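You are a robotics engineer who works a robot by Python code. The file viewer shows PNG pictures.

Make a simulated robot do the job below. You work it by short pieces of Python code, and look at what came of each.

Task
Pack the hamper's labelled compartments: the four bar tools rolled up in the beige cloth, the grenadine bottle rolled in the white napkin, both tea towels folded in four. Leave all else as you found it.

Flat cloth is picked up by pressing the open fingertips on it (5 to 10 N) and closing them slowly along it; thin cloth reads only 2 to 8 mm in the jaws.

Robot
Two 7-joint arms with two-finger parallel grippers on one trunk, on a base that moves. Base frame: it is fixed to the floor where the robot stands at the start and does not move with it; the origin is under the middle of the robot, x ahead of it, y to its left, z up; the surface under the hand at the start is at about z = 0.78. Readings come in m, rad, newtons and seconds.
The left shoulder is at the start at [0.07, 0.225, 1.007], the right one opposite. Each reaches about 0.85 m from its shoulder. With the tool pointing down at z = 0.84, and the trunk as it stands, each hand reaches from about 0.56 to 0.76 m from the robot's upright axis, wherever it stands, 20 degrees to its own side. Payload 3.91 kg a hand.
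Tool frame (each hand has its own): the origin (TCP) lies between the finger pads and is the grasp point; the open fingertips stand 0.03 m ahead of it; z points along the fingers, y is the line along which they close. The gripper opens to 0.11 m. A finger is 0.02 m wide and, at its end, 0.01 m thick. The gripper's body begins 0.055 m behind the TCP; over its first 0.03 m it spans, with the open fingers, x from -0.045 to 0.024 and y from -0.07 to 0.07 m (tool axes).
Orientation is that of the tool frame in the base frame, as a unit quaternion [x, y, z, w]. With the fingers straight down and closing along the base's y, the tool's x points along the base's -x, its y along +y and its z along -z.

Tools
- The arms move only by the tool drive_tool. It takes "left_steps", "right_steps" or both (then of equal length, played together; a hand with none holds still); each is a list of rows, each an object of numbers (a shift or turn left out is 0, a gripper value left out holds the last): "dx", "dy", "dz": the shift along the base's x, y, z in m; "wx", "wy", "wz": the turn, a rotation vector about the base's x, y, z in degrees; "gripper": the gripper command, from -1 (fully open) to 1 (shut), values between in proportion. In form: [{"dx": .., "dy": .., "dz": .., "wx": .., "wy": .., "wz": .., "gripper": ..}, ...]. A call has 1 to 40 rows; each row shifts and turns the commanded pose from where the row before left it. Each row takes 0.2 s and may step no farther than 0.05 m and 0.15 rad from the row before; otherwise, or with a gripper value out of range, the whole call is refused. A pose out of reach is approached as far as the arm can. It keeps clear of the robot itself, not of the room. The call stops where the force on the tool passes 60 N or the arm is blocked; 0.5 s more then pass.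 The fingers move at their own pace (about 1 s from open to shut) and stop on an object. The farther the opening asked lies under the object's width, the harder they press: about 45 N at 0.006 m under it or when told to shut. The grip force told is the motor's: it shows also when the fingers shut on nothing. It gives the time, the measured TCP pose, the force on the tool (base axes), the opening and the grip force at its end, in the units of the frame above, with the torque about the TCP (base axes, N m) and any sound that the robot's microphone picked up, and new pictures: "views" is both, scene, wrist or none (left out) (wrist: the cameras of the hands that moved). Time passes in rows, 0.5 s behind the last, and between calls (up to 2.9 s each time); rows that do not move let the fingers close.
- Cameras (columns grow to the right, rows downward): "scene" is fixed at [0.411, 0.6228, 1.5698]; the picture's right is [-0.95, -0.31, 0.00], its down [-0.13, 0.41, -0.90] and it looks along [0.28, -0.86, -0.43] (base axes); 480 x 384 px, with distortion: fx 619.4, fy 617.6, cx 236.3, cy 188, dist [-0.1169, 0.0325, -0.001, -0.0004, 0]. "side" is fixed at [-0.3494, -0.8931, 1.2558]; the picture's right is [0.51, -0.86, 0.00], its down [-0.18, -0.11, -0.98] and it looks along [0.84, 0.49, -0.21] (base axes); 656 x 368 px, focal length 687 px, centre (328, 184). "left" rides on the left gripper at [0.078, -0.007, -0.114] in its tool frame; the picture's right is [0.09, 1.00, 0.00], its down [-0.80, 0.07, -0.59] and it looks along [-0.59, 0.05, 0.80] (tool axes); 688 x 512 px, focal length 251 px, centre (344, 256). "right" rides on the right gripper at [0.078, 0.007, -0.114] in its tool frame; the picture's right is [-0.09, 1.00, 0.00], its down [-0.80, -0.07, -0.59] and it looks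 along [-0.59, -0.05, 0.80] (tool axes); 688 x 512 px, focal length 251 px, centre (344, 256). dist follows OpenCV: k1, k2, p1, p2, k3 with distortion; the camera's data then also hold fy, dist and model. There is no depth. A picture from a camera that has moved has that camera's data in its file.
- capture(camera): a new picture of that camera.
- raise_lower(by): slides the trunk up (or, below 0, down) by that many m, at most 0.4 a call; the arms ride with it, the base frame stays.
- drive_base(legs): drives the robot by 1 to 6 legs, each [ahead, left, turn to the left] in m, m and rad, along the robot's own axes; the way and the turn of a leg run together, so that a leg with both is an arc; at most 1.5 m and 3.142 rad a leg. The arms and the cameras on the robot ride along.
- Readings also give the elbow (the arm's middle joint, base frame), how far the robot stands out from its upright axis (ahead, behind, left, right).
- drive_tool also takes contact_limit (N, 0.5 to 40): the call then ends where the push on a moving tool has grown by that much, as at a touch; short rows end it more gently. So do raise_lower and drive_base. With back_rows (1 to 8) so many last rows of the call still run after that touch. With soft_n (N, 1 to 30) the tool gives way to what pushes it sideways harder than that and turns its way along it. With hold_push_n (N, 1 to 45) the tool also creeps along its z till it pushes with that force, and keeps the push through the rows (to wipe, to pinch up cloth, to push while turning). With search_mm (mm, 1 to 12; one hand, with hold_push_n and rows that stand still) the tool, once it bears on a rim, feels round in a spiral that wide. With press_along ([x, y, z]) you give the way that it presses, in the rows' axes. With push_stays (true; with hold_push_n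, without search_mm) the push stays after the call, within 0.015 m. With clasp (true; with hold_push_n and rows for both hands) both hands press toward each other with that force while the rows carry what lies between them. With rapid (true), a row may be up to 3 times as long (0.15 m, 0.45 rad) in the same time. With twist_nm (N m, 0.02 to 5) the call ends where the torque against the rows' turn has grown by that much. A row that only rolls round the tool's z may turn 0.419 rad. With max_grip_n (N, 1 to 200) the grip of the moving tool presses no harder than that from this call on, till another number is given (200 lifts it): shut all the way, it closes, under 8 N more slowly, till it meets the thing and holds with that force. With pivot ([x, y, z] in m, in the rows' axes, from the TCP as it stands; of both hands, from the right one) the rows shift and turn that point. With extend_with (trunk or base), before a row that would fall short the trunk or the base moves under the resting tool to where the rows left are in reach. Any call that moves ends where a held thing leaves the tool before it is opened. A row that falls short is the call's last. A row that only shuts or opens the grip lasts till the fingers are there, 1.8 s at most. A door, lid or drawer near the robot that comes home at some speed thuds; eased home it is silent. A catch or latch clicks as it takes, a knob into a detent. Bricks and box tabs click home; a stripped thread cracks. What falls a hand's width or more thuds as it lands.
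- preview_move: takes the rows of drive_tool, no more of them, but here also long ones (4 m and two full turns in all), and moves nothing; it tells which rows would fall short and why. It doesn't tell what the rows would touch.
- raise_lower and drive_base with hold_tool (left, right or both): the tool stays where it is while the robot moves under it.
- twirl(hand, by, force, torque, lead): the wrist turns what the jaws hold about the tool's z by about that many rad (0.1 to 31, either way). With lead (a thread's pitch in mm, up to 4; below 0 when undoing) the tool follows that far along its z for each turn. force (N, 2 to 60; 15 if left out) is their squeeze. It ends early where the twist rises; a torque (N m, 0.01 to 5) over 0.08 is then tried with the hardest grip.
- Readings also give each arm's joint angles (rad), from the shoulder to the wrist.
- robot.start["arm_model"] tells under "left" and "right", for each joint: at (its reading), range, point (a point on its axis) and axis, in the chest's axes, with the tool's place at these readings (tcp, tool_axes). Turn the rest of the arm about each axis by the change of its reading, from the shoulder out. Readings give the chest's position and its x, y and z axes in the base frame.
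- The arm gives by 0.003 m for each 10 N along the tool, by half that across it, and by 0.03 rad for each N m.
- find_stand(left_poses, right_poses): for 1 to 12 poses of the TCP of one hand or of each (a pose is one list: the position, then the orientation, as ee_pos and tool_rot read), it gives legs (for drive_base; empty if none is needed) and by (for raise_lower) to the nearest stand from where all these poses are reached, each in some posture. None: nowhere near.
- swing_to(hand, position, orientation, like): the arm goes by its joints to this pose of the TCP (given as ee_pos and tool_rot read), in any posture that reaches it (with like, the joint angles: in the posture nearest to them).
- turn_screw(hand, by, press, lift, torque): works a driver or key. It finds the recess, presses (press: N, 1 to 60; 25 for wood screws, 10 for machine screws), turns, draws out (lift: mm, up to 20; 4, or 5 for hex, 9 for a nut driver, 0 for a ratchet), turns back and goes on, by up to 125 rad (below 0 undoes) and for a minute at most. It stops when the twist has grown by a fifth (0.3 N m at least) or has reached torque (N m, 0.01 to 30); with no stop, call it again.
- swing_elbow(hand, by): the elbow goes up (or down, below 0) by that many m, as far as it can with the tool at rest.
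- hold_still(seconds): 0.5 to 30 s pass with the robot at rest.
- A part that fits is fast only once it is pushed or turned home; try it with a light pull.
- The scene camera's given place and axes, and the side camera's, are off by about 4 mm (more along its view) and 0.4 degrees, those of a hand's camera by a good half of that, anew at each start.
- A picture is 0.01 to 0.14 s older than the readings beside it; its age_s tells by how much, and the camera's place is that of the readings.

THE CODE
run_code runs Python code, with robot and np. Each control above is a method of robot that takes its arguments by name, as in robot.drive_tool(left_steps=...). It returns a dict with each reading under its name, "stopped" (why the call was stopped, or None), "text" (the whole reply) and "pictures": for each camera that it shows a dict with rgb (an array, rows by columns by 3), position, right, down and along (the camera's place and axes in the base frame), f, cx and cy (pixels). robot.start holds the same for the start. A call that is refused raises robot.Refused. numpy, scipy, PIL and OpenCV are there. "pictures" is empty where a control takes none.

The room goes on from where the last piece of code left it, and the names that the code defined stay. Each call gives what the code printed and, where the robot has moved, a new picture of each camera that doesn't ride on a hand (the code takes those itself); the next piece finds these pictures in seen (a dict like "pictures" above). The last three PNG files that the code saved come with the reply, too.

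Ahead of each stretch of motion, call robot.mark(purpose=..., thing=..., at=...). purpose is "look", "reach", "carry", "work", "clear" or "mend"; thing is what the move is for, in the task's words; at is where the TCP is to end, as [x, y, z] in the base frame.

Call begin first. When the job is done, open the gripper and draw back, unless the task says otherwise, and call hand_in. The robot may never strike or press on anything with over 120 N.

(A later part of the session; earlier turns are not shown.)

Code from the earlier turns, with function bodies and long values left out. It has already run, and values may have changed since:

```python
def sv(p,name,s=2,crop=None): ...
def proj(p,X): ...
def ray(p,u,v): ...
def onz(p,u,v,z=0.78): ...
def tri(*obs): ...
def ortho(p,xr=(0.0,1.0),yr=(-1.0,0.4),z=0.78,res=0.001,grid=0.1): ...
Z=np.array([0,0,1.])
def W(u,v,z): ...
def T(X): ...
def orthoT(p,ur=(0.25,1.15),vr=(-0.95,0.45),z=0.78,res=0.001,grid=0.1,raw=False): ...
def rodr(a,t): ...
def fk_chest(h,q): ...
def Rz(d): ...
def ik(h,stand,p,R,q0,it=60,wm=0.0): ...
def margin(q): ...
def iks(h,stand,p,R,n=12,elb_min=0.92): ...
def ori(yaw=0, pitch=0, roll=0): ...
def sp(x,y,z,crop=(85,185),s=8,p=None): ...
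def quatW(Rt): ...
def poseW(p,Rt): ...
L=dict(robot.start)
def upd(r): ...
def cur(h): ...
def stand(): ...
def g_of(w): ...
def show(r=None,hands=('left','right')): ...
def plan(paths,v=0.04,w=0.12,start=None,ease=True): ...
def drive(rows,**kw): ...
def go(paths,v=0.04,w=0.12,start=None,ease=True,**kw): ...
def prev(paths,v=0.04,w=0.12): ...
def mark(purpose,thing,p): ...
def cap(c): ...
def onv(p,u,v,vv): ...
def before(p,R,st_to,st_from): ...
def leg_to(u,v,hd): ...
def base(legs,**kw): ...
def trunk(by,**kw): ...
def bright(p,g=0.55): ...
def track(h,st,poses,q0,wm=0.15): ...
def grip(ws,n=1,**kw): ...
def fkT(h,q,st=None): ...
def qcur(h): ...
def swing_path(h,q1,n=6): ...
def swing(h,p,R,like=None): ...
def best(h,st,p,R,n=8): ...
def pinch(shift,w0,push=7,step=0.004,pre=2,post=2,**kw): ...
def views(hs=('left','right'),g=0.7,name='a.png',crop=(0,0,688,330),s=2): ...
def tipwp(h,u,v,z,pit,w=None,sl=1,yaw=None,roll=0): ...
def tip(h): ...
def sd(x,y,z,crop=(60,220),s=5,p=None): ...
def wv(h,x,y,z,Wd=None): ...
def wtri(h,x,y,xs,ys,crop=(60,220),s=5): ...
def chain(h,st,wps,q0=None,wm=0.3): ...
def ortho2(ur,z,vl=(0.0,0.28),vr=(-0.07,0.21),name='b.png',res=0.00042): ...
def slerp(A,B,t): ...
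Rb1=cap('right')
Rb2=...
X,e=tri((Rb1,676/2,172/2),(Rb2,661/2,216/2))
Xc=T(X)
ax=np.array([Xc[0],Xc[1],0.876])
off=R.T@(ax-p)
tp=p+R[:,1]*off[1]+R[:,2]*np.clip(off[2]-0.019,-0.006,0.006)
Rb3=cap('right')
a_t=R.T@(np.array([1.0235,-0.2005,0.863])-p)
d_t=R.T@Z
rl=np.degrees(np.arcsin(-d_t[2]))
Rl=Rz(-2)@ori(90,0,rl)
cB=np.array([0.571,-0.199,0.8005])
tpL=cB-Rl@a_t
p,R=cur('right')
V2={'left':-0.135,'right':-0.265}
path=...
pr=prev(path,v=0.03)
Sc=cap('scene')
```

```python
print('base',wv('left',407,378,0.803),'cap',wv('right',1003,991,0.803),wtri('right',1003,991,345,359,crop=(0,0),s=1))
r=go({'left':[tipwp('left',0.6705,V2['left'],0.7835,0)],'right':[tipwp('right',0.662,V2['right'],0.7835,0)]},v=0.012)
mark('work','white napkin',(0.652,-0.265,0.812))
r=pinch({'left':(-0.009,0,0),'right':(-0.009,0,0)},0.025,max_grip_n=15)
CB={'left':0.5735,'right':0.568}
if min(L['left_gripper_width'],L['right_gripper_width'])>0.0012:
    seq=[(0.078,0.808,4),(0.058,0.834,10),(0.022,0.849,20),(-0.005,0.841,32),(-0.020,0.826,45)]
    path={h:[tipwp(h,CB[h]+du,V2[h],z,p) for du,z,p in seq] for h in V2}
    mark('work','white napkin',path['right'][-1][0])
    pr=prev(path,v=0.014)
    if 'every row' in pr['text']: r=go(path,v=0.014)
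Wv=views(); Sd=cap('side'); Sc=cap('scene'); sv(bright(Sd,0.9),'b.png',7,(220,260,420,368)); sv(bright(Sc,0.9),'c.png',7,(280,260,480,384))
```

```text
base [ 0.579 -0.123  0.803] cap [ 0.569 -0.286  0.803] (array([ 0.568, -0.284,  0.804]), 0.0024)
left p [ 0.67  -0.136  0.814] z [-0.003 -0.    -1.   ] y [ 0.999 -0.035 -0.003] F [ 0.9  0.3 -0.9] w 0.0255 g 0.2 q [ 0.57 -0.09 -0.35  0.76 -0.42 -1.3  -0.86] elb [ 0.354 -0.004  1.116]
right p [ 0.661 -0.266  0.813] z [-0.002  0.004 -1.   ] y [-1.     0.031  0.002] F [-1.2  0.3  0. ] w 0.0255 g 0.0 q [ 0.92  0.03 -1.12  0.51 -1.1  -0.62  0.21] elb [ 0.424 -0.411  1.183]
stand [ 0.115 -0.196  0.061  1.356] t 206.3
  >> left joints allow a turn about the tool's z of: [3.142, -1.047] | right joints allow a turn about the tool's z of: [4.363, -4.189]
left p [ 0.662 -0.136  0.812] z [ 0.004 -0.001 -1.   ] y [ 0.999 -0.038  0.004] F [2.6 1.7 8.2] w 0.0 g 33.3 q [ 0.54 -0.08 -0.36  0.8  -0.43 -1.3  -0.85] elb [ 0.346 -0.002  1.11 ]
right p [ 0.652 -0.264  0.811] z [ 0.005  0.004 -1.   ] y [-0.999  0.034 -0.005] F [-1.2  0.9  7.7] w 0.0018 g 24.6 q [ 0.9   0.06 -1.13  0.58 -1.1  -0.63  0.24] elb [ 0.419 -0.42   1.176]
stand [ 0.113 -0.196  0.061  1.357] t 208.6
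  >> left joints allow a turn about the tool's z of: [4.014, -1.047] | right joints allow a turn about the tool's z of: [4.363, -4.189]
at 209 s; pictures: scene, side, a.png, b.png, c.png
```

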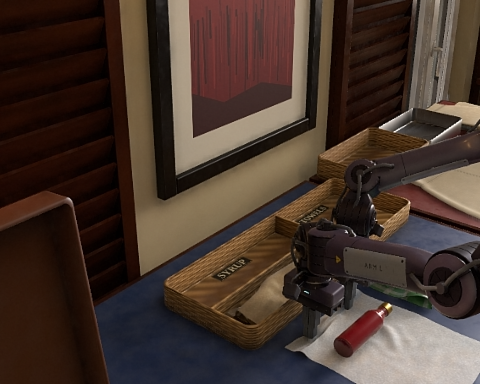

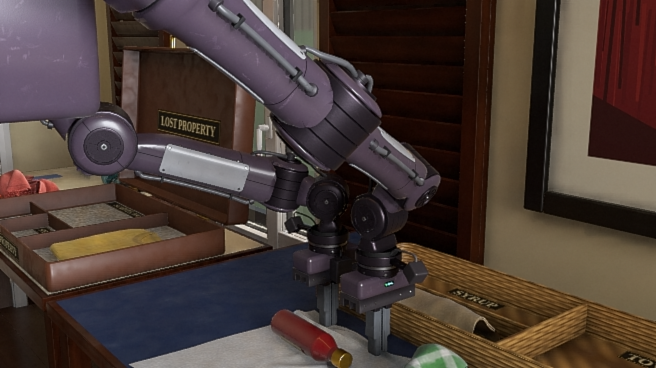

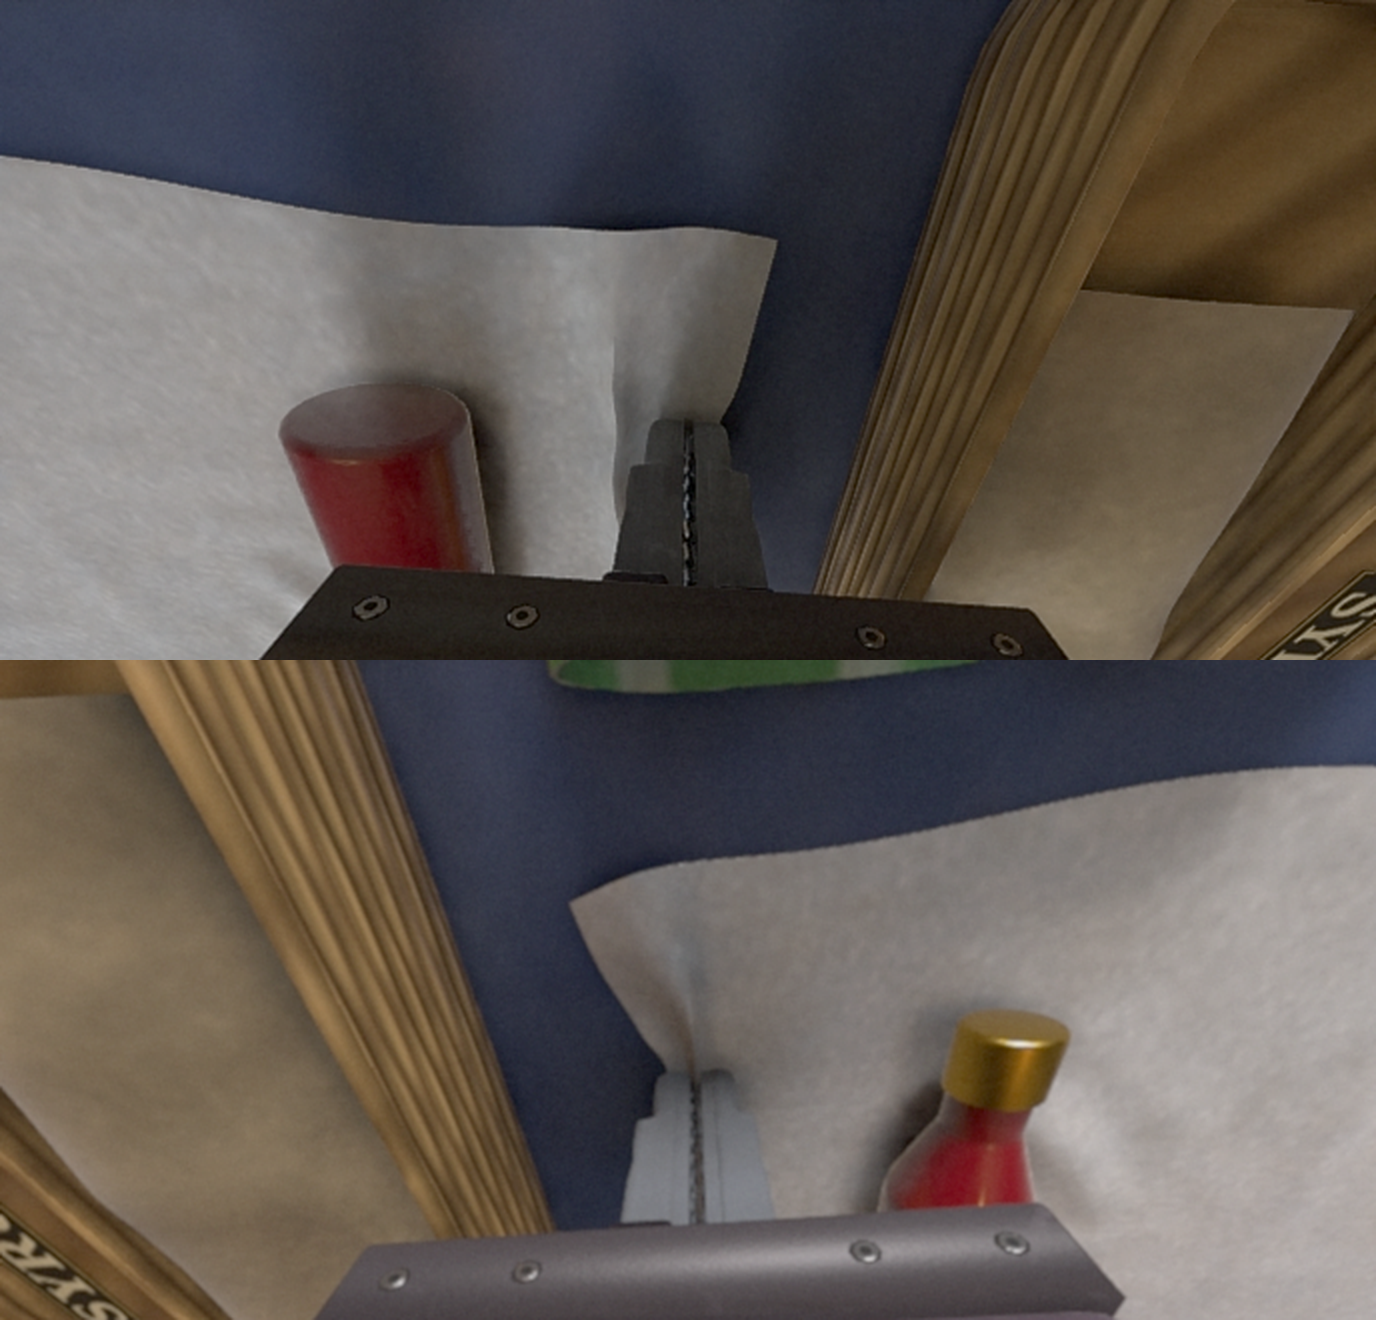

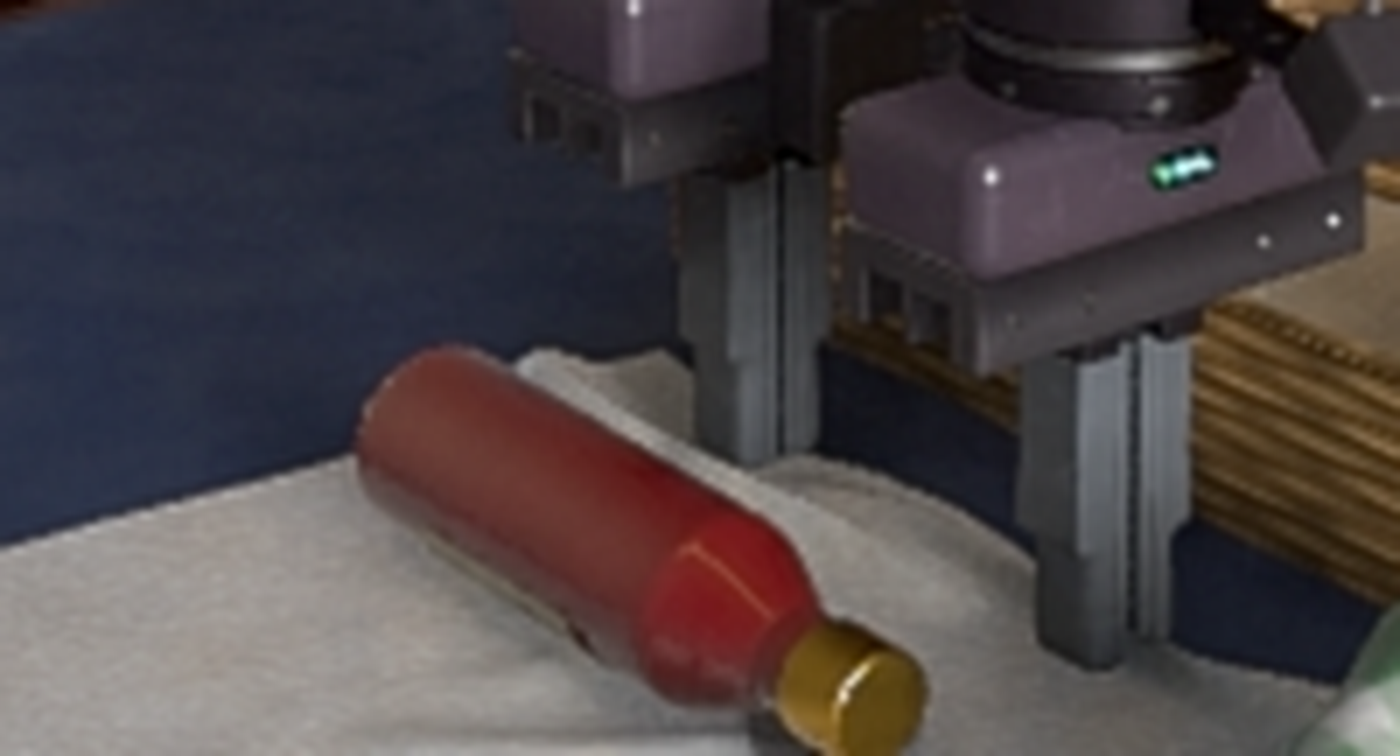

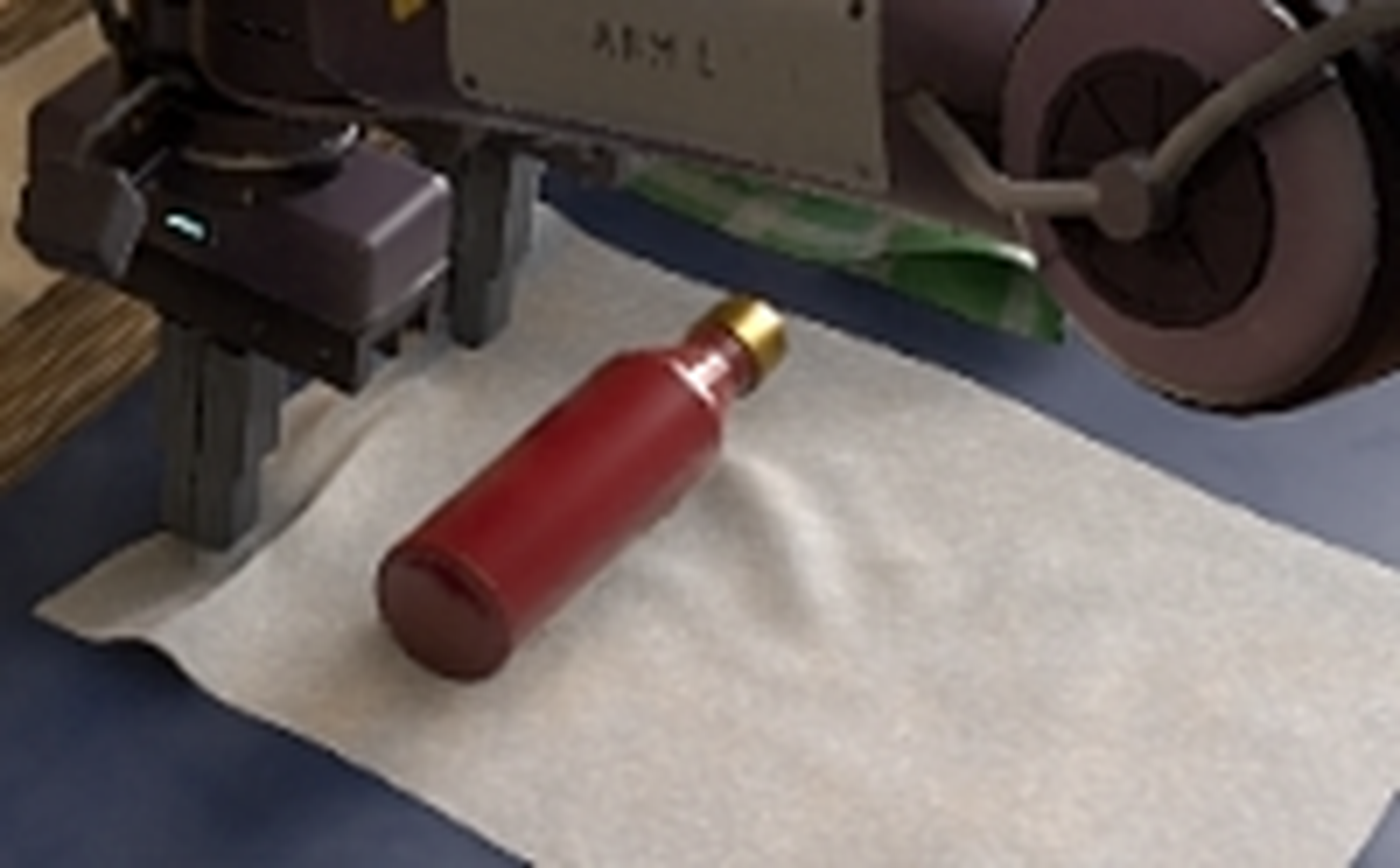

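```python
mark('mend','white napkin',(0.66,-0.135,0.812))
r=go({'left':[tipwp('left',0.662,V2['left'],0.79,0),tipwp('left',0.660,V2['left'],0.80,0,0.028)]},v=0.01)
Wv=views(); Sc=cap('scene'); ortho2((0.52,0.74),0.783,vl=(-0.28,-0.04),vr=(-0.37,-0.13)); sv(bright(Sc,0.9),'c.png',7,(280,260,480,384))
```

```text
left p [ 0.659 -0.134  0.826] z [-0.007  0.    -1.   ] y [ 1.    -0.028 -0.007] F [1.4 0.7 0.8] w 0.028 g 0.1 q [ 0.51 -0.08 -0.33  0.87 -0.46 -1.37 -0.83] elb [ 0.34  -0.001  1.106]
stand [ 0.113 -0.195  0.061  1.357] t 210.8
  >> left joints allow a turn about the tool's z of: [2.793, -1.047]
at 211 s; pictures: scene, side, a.png, b.png, c.png
```

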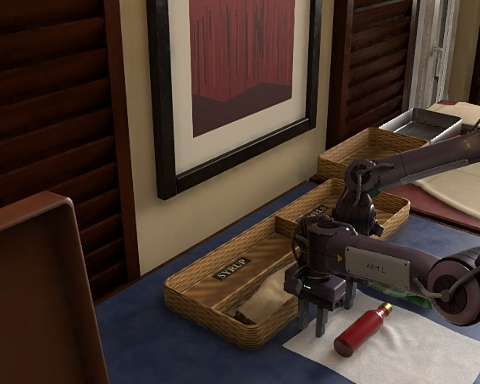

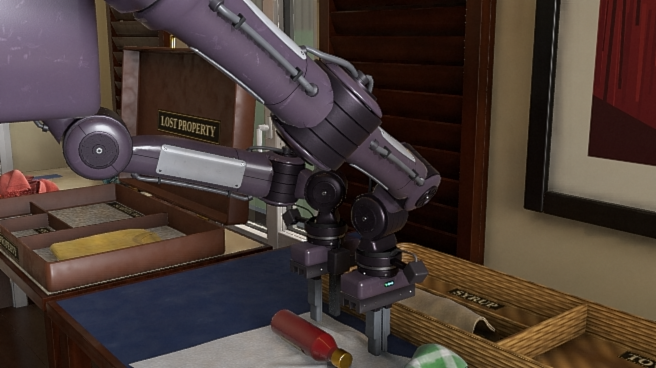

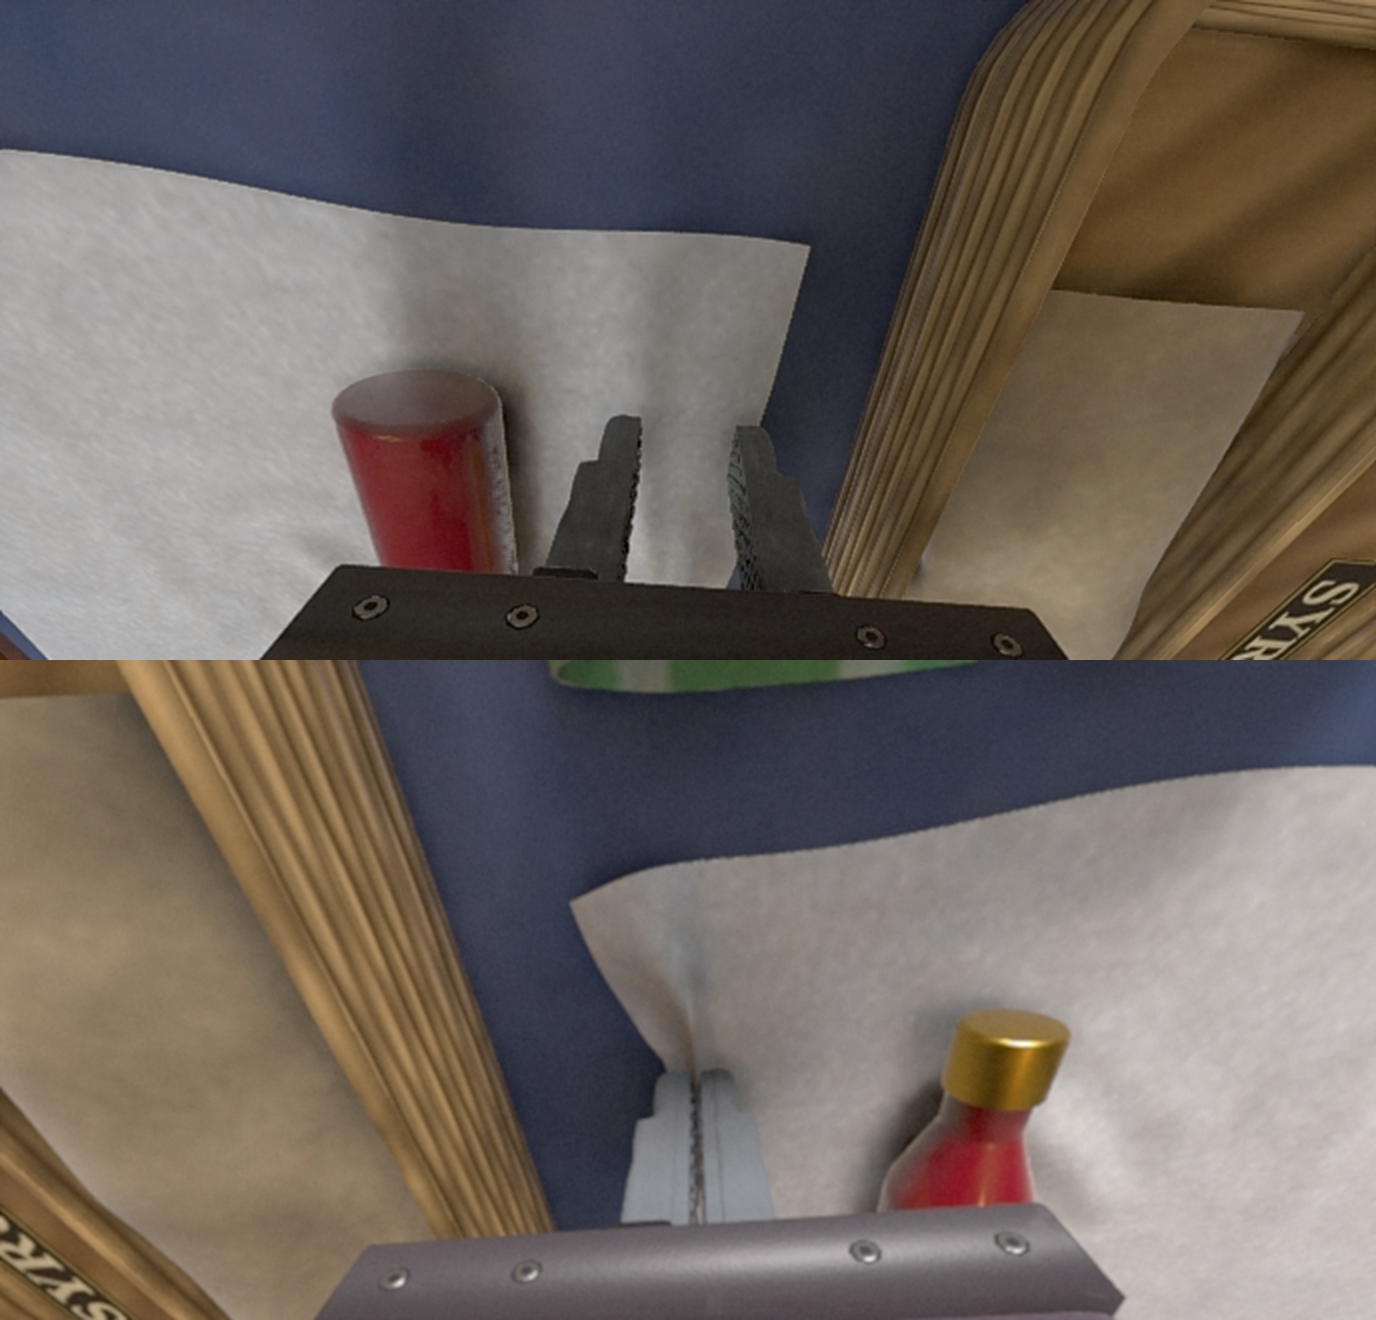

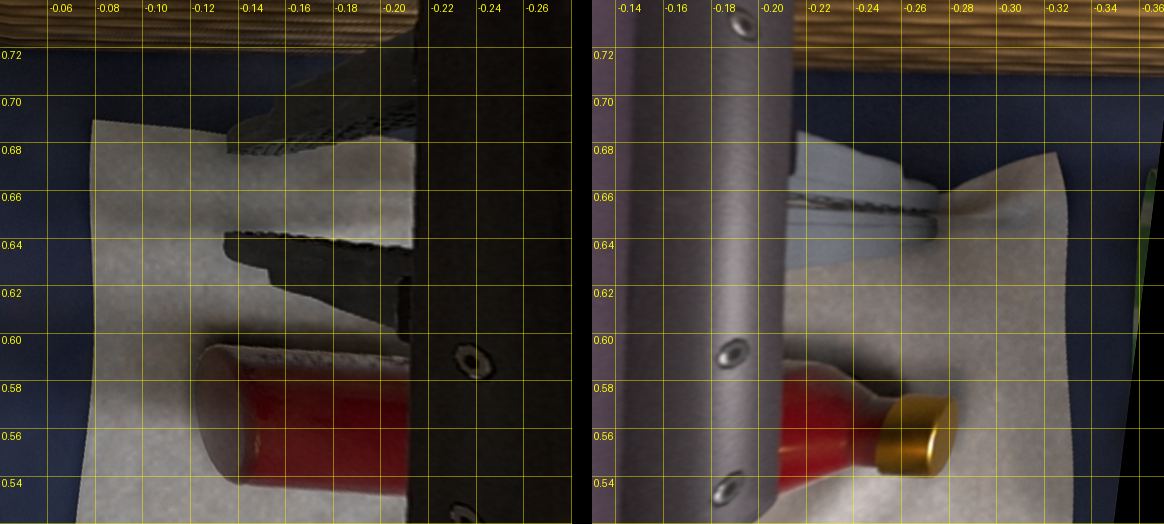

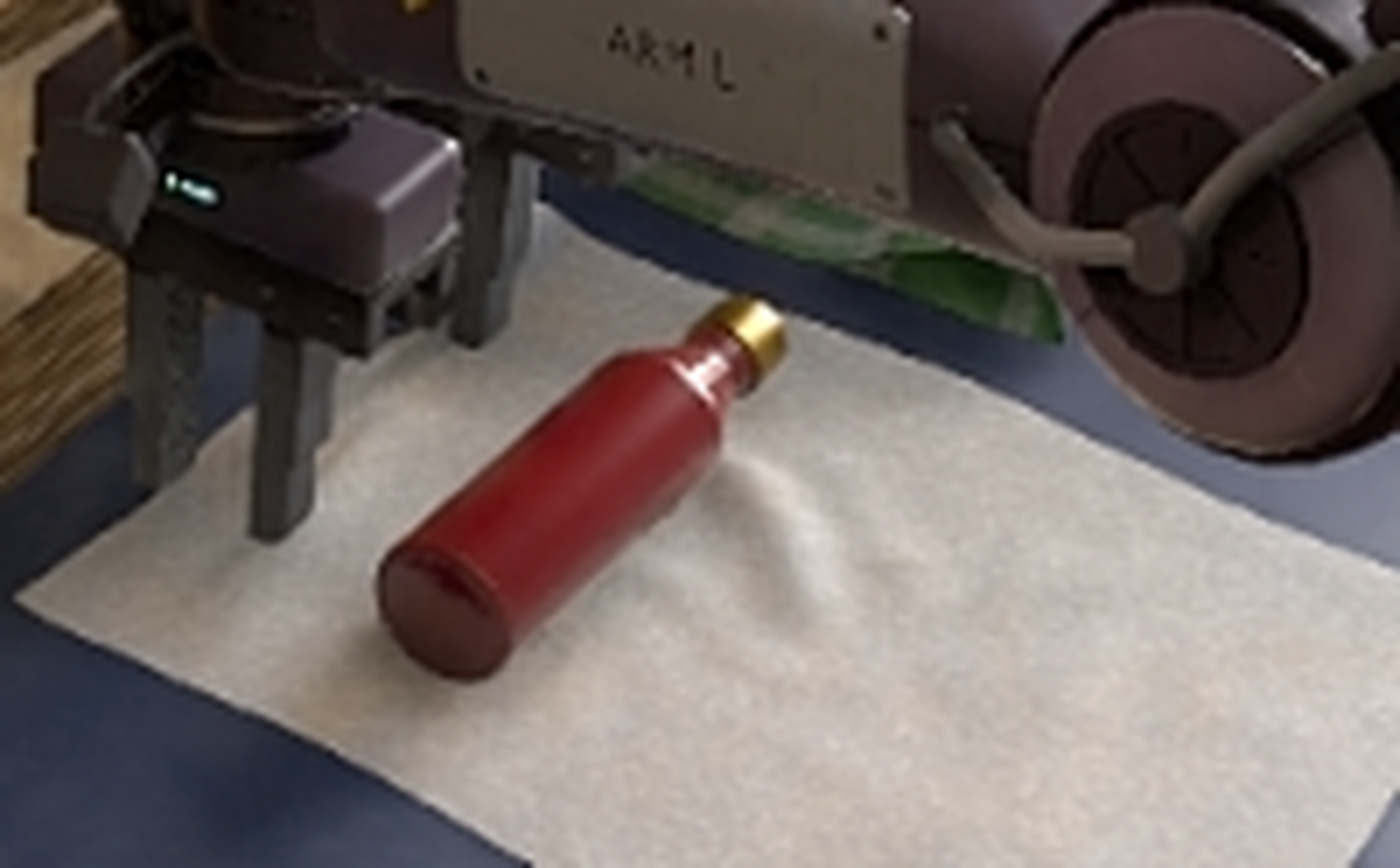

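```python
r=go({'left':[tipwp('left',0.6605,V2['left'],0.7835,0,0.034)]},v=0.008)
r=pinch({'left':(-0.006,0,0)},0.034,push=9,max_grip_n=15)
CB={'left':0.578,'right':0.570}
if min(L['left_gripper_width'],L['right_gripper_width'])>0.0012:
    sq={'right':[(0.075,0.807,4),(0.055,0.832,10),(0.021,0.847,20),(-0.005,0.839,32),(-0.019,0.826,45)],
        'left':[(0.068,0.803,4),(0.050,0.824,10),(0.022,0.837,20),(0.002,0.835,32),(-0.010,0.831,45)]}
    path={h:[tipwp(h,CB[h]+du,V2[h],z,p) for du,z,p in sq[h]] for h in V2}
    mark('work','white napkin',path['right'][-1][0])
    pr=prev(path,v=0.014)
    if 'every row' in pr['text']: r=go(path,v=0.014)
Wv=views(); Sd=cap('side'); Sc=cap('scene'); sv(bright(Sd,0.9),'b.png',7,(220,260,420,368)); sv(bright(Sc,0.9),'c.png',7,(280,260,480,384))
```

```text
left p [ 0.66  -0.135  0.813] z [-0.004  0.005 -1.   ] y [ 0.999 -0.038 -0.004] F [-0.   0.9 -0.2] w 0.0329 g 0.1 q [ 0.53 -0.08 -0.36  0.81 -0.44 -1.32 -0.84] elb [ 0.346 -0.002  1.109]
stand [ 0.113 -0.195  0.061  1.357] t 211.9
  >> left joints allow a turn about the tool's z of: [2.967, -1.047]
left p [ 0.656 -0.136  0.812] z [ 0.007  0.002 -1.   ] y [ 0.999 -0.038  0.007] F [1.8 0.8 8.4] w 0.0018 g 32.7 q [ 0.51 -0.08 -0.37  0.84 -0.44 -1.31 -0.83] elb [0.34  0.    1.106]
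stand [ 0.113 -0.195  0.061  1.357] t 215.7
  >> left joints allow a turn about the tool's z of: [4.189, -1.047]
rows 14
every row is in reach
left p [ 0.545 -0.134  0.848] z [ 0.699 -0.006 -0.715] y [ 0.714 -0.036  0.699] F [-3.3 -2.1 -0.4] w 0.0021 g 14.5 q [ 0.47  0.55 -1.59  1.66  0.64 -1.02 -0.59] elb [0.298 0.169 1.119]
right p [ 0.529 -0.266  0.843] z [ 0.703 -0.003 -0.712] y [-0.711  0.034 -0.702] F [-2.   2.6  0.4] w 0.0018 g 24.9 q [ 1.    0.5  -2.18  1.73  0.23 -1.19  0.35] elb [ 0.402 -0.548  1.201]
stand [ 0.112 -0.195  0.061  1.356] t 219.4
  >> left joints allow a turn about the tool's z of: [4.538, -3.491] | right joints allow a turn about the tool's z of: [2.793, -2.793]
at 220 s; pictures: scene, side, a.png, b.png, c.png
```

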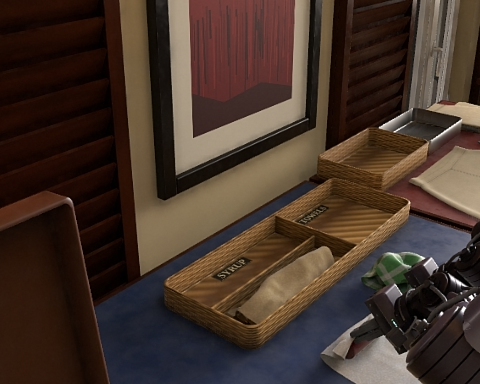

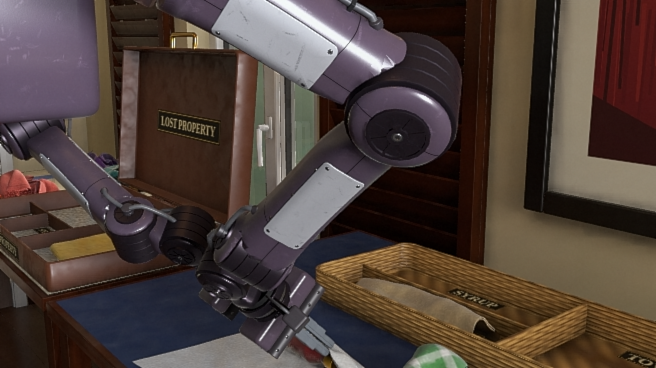

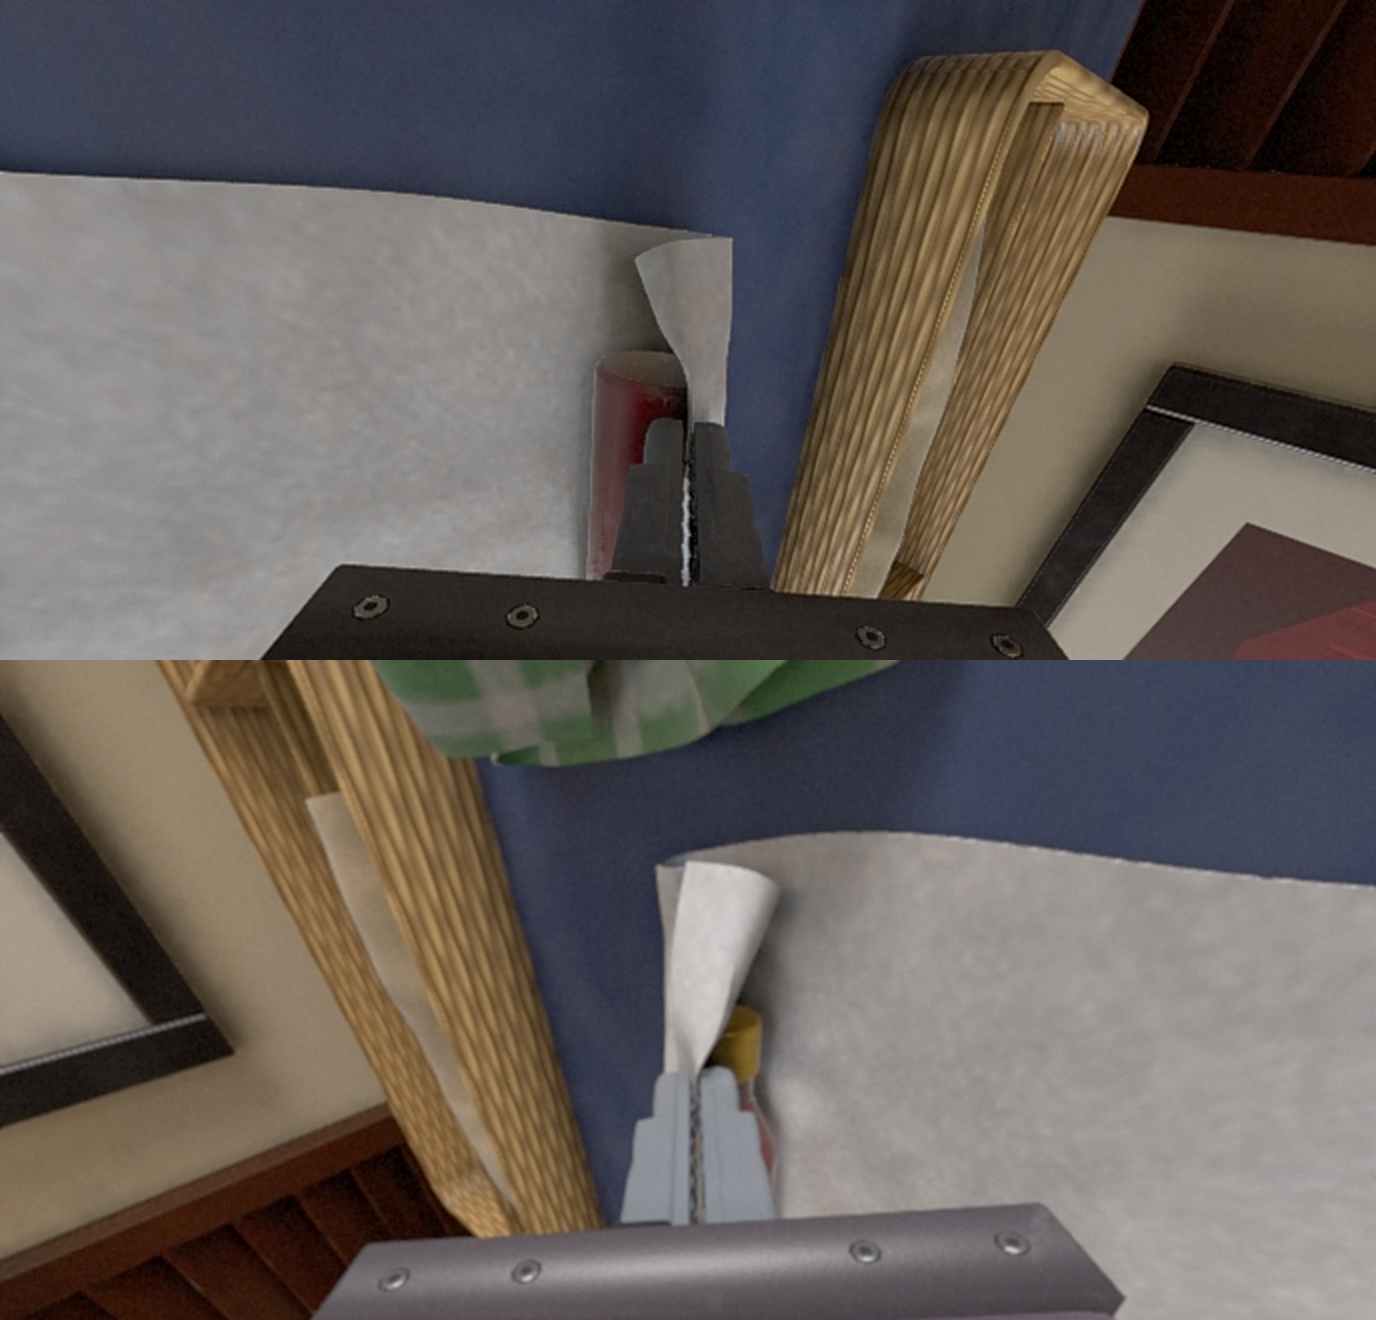

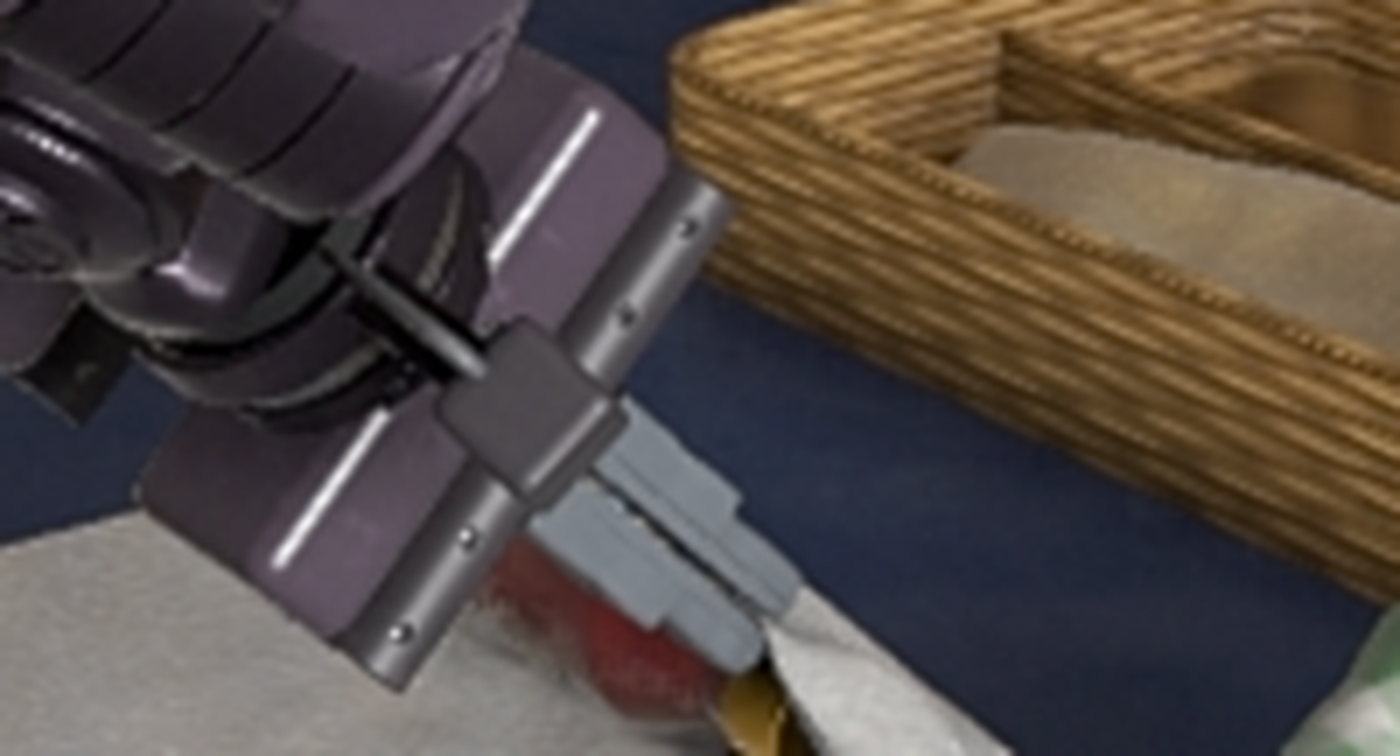

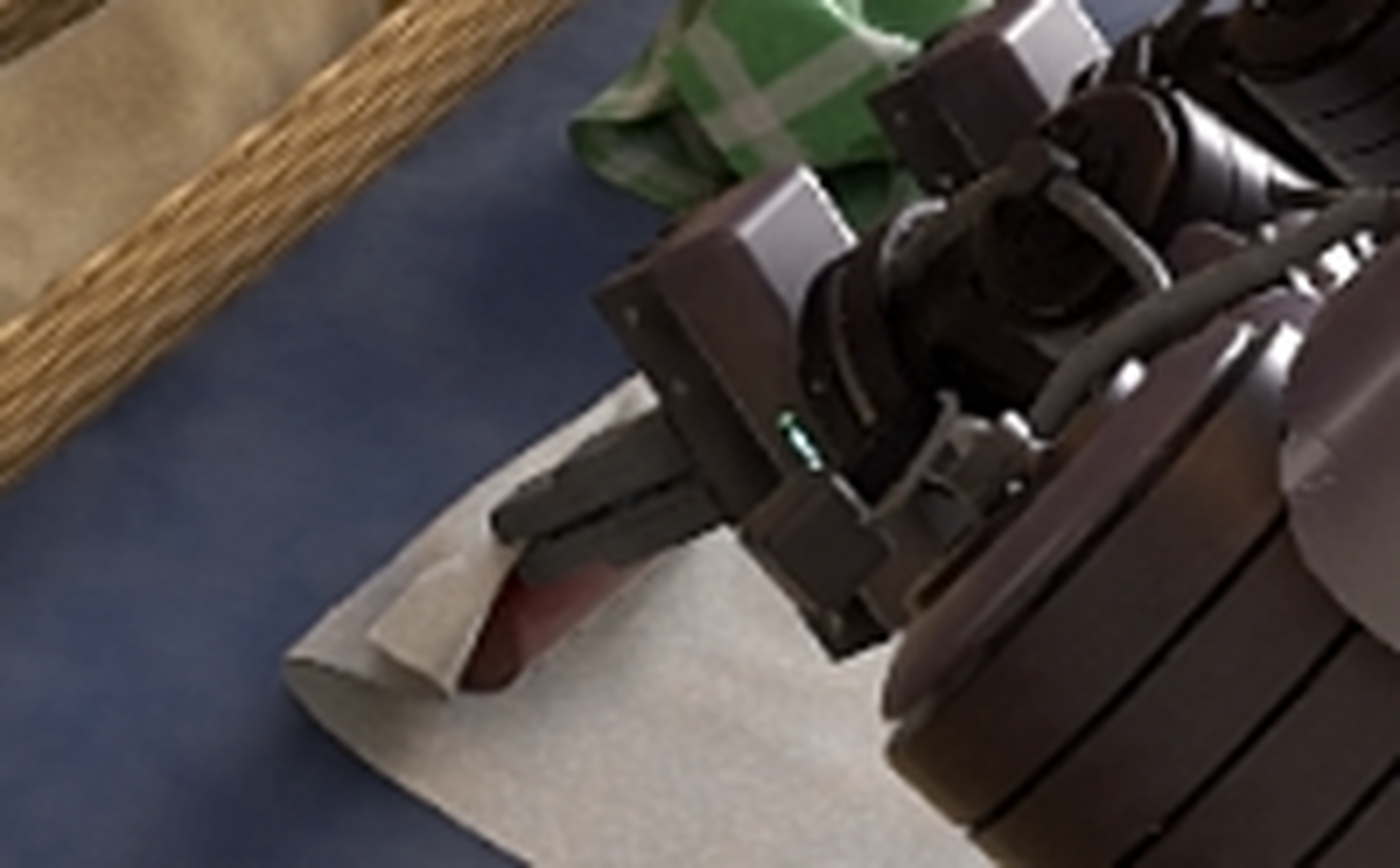

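```python
b0=wv('left',643,368,0.803); c0=wv('right',733,1020,0.803); print('base',b0,'cap',c0,tip('left'),tip('right'))
path={'left':[tipwp('left',b0[0]-0.028,V2['left'],0.823,48)],'right':[tipwp('right',c0[0]-0.031,V2['right'],0.818,48)]}
r=go(path,v=0.008)
r=drive({h:[{'gripper':g_of(0.016)}] for h in V2})
tl,tr=tip('left'),tip('right')
path={'left':[tipwp('left',tl[0]-0.02,V2['left'],0.835,46,0.022),tipwp('left',tl[0]-0.012,V2['left']-0.01,0.866,25,0.022)],
      'right':[tipwp('right',tr[0]-0.02,V2['right'],0.832,46,0.022),tipwp('right',tr[0]-0.012,V2['right']-0.015,0.866,25,0.022)]}
mark('clear','white napkin',path['right'][-1][0])
r=go(path,v=0.016)
Wv=views(); Sd=cap('side'); Sc=cap('scene'); sv(bright(Sd,0.9),'b.png',7,(220,260,420,368)); sv(bright(Sc,0.9),'c.png',7,(280,260,480,384))
```

```text
base [ 0.567 -0.119  0.803] cap [ 0.546 -0.287  0.803] [ 0.566 -0.135  0.827] [ 0.551 -0.266  0.821]
left p [ 0.517 -0.135  0.843] z [ 0.743  0.009 -0.669] y [ 0.669 -0.033  0.743] F [-3.9 -0.3 -1.7] w 0.0021 g 13.9 q [ 0.5   0.5  -1.78  1.64  0.94 -1.02 -0.69] elb [0.303 0.158 1.115]
right p [ 0.493 -0.265  0.838] z [ 0.746  0.001 -0.666] y [-0.666  0.031 -0.746] F [-1.8  2.4  0.1] w 0.0018 g 25.0 q [ 1.07  0.36 -2.44  1.74  0.46 -1.31  0.39] elb [ 0.423 -0.513  1.207]
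stand [ 0.112 -0.195  0.061  1.356] t 224.9
  >> left joints allow a turn about the tool's z of: [4.712, -4.538] | right joints allow a turn about the tool's z of: [2.793, -2.793]
left p [ 0.514 -0.146  0.893] z [ 0.429 -0.004 -0.903] y [ 0.902 -0.038  0.429] F [-3.2  1.  -1.2] w 0.022 g 0.1 q [ 0.12  0.46 -0.96  1.89  0.09 -1.32 -0.67] elb [0.221 0.148 1.084]
right p [ 0.492 -0.279  0.893] z [ 0.427  0.003 -0.904] y [-0.904  0.039 -0.427] F [-2.7  0.4 -0.8] w 0.022 g 0.0 q [ 0.4   0.68 -1.14  1.96 -0.73 -1.23  0.4 ] elb [ 0.282 -0.594  1.134]
stand [ 0.112 -0.196  0.061  1.356] t 228.1
  >> left joints allow a turn about the tool's z of: [4.712, -2.793] | right joints allow a turn about the tool's z of: [3.142, -2.793]
at 228 s; pictures: scene, side, a.png, b.png, c.png
```

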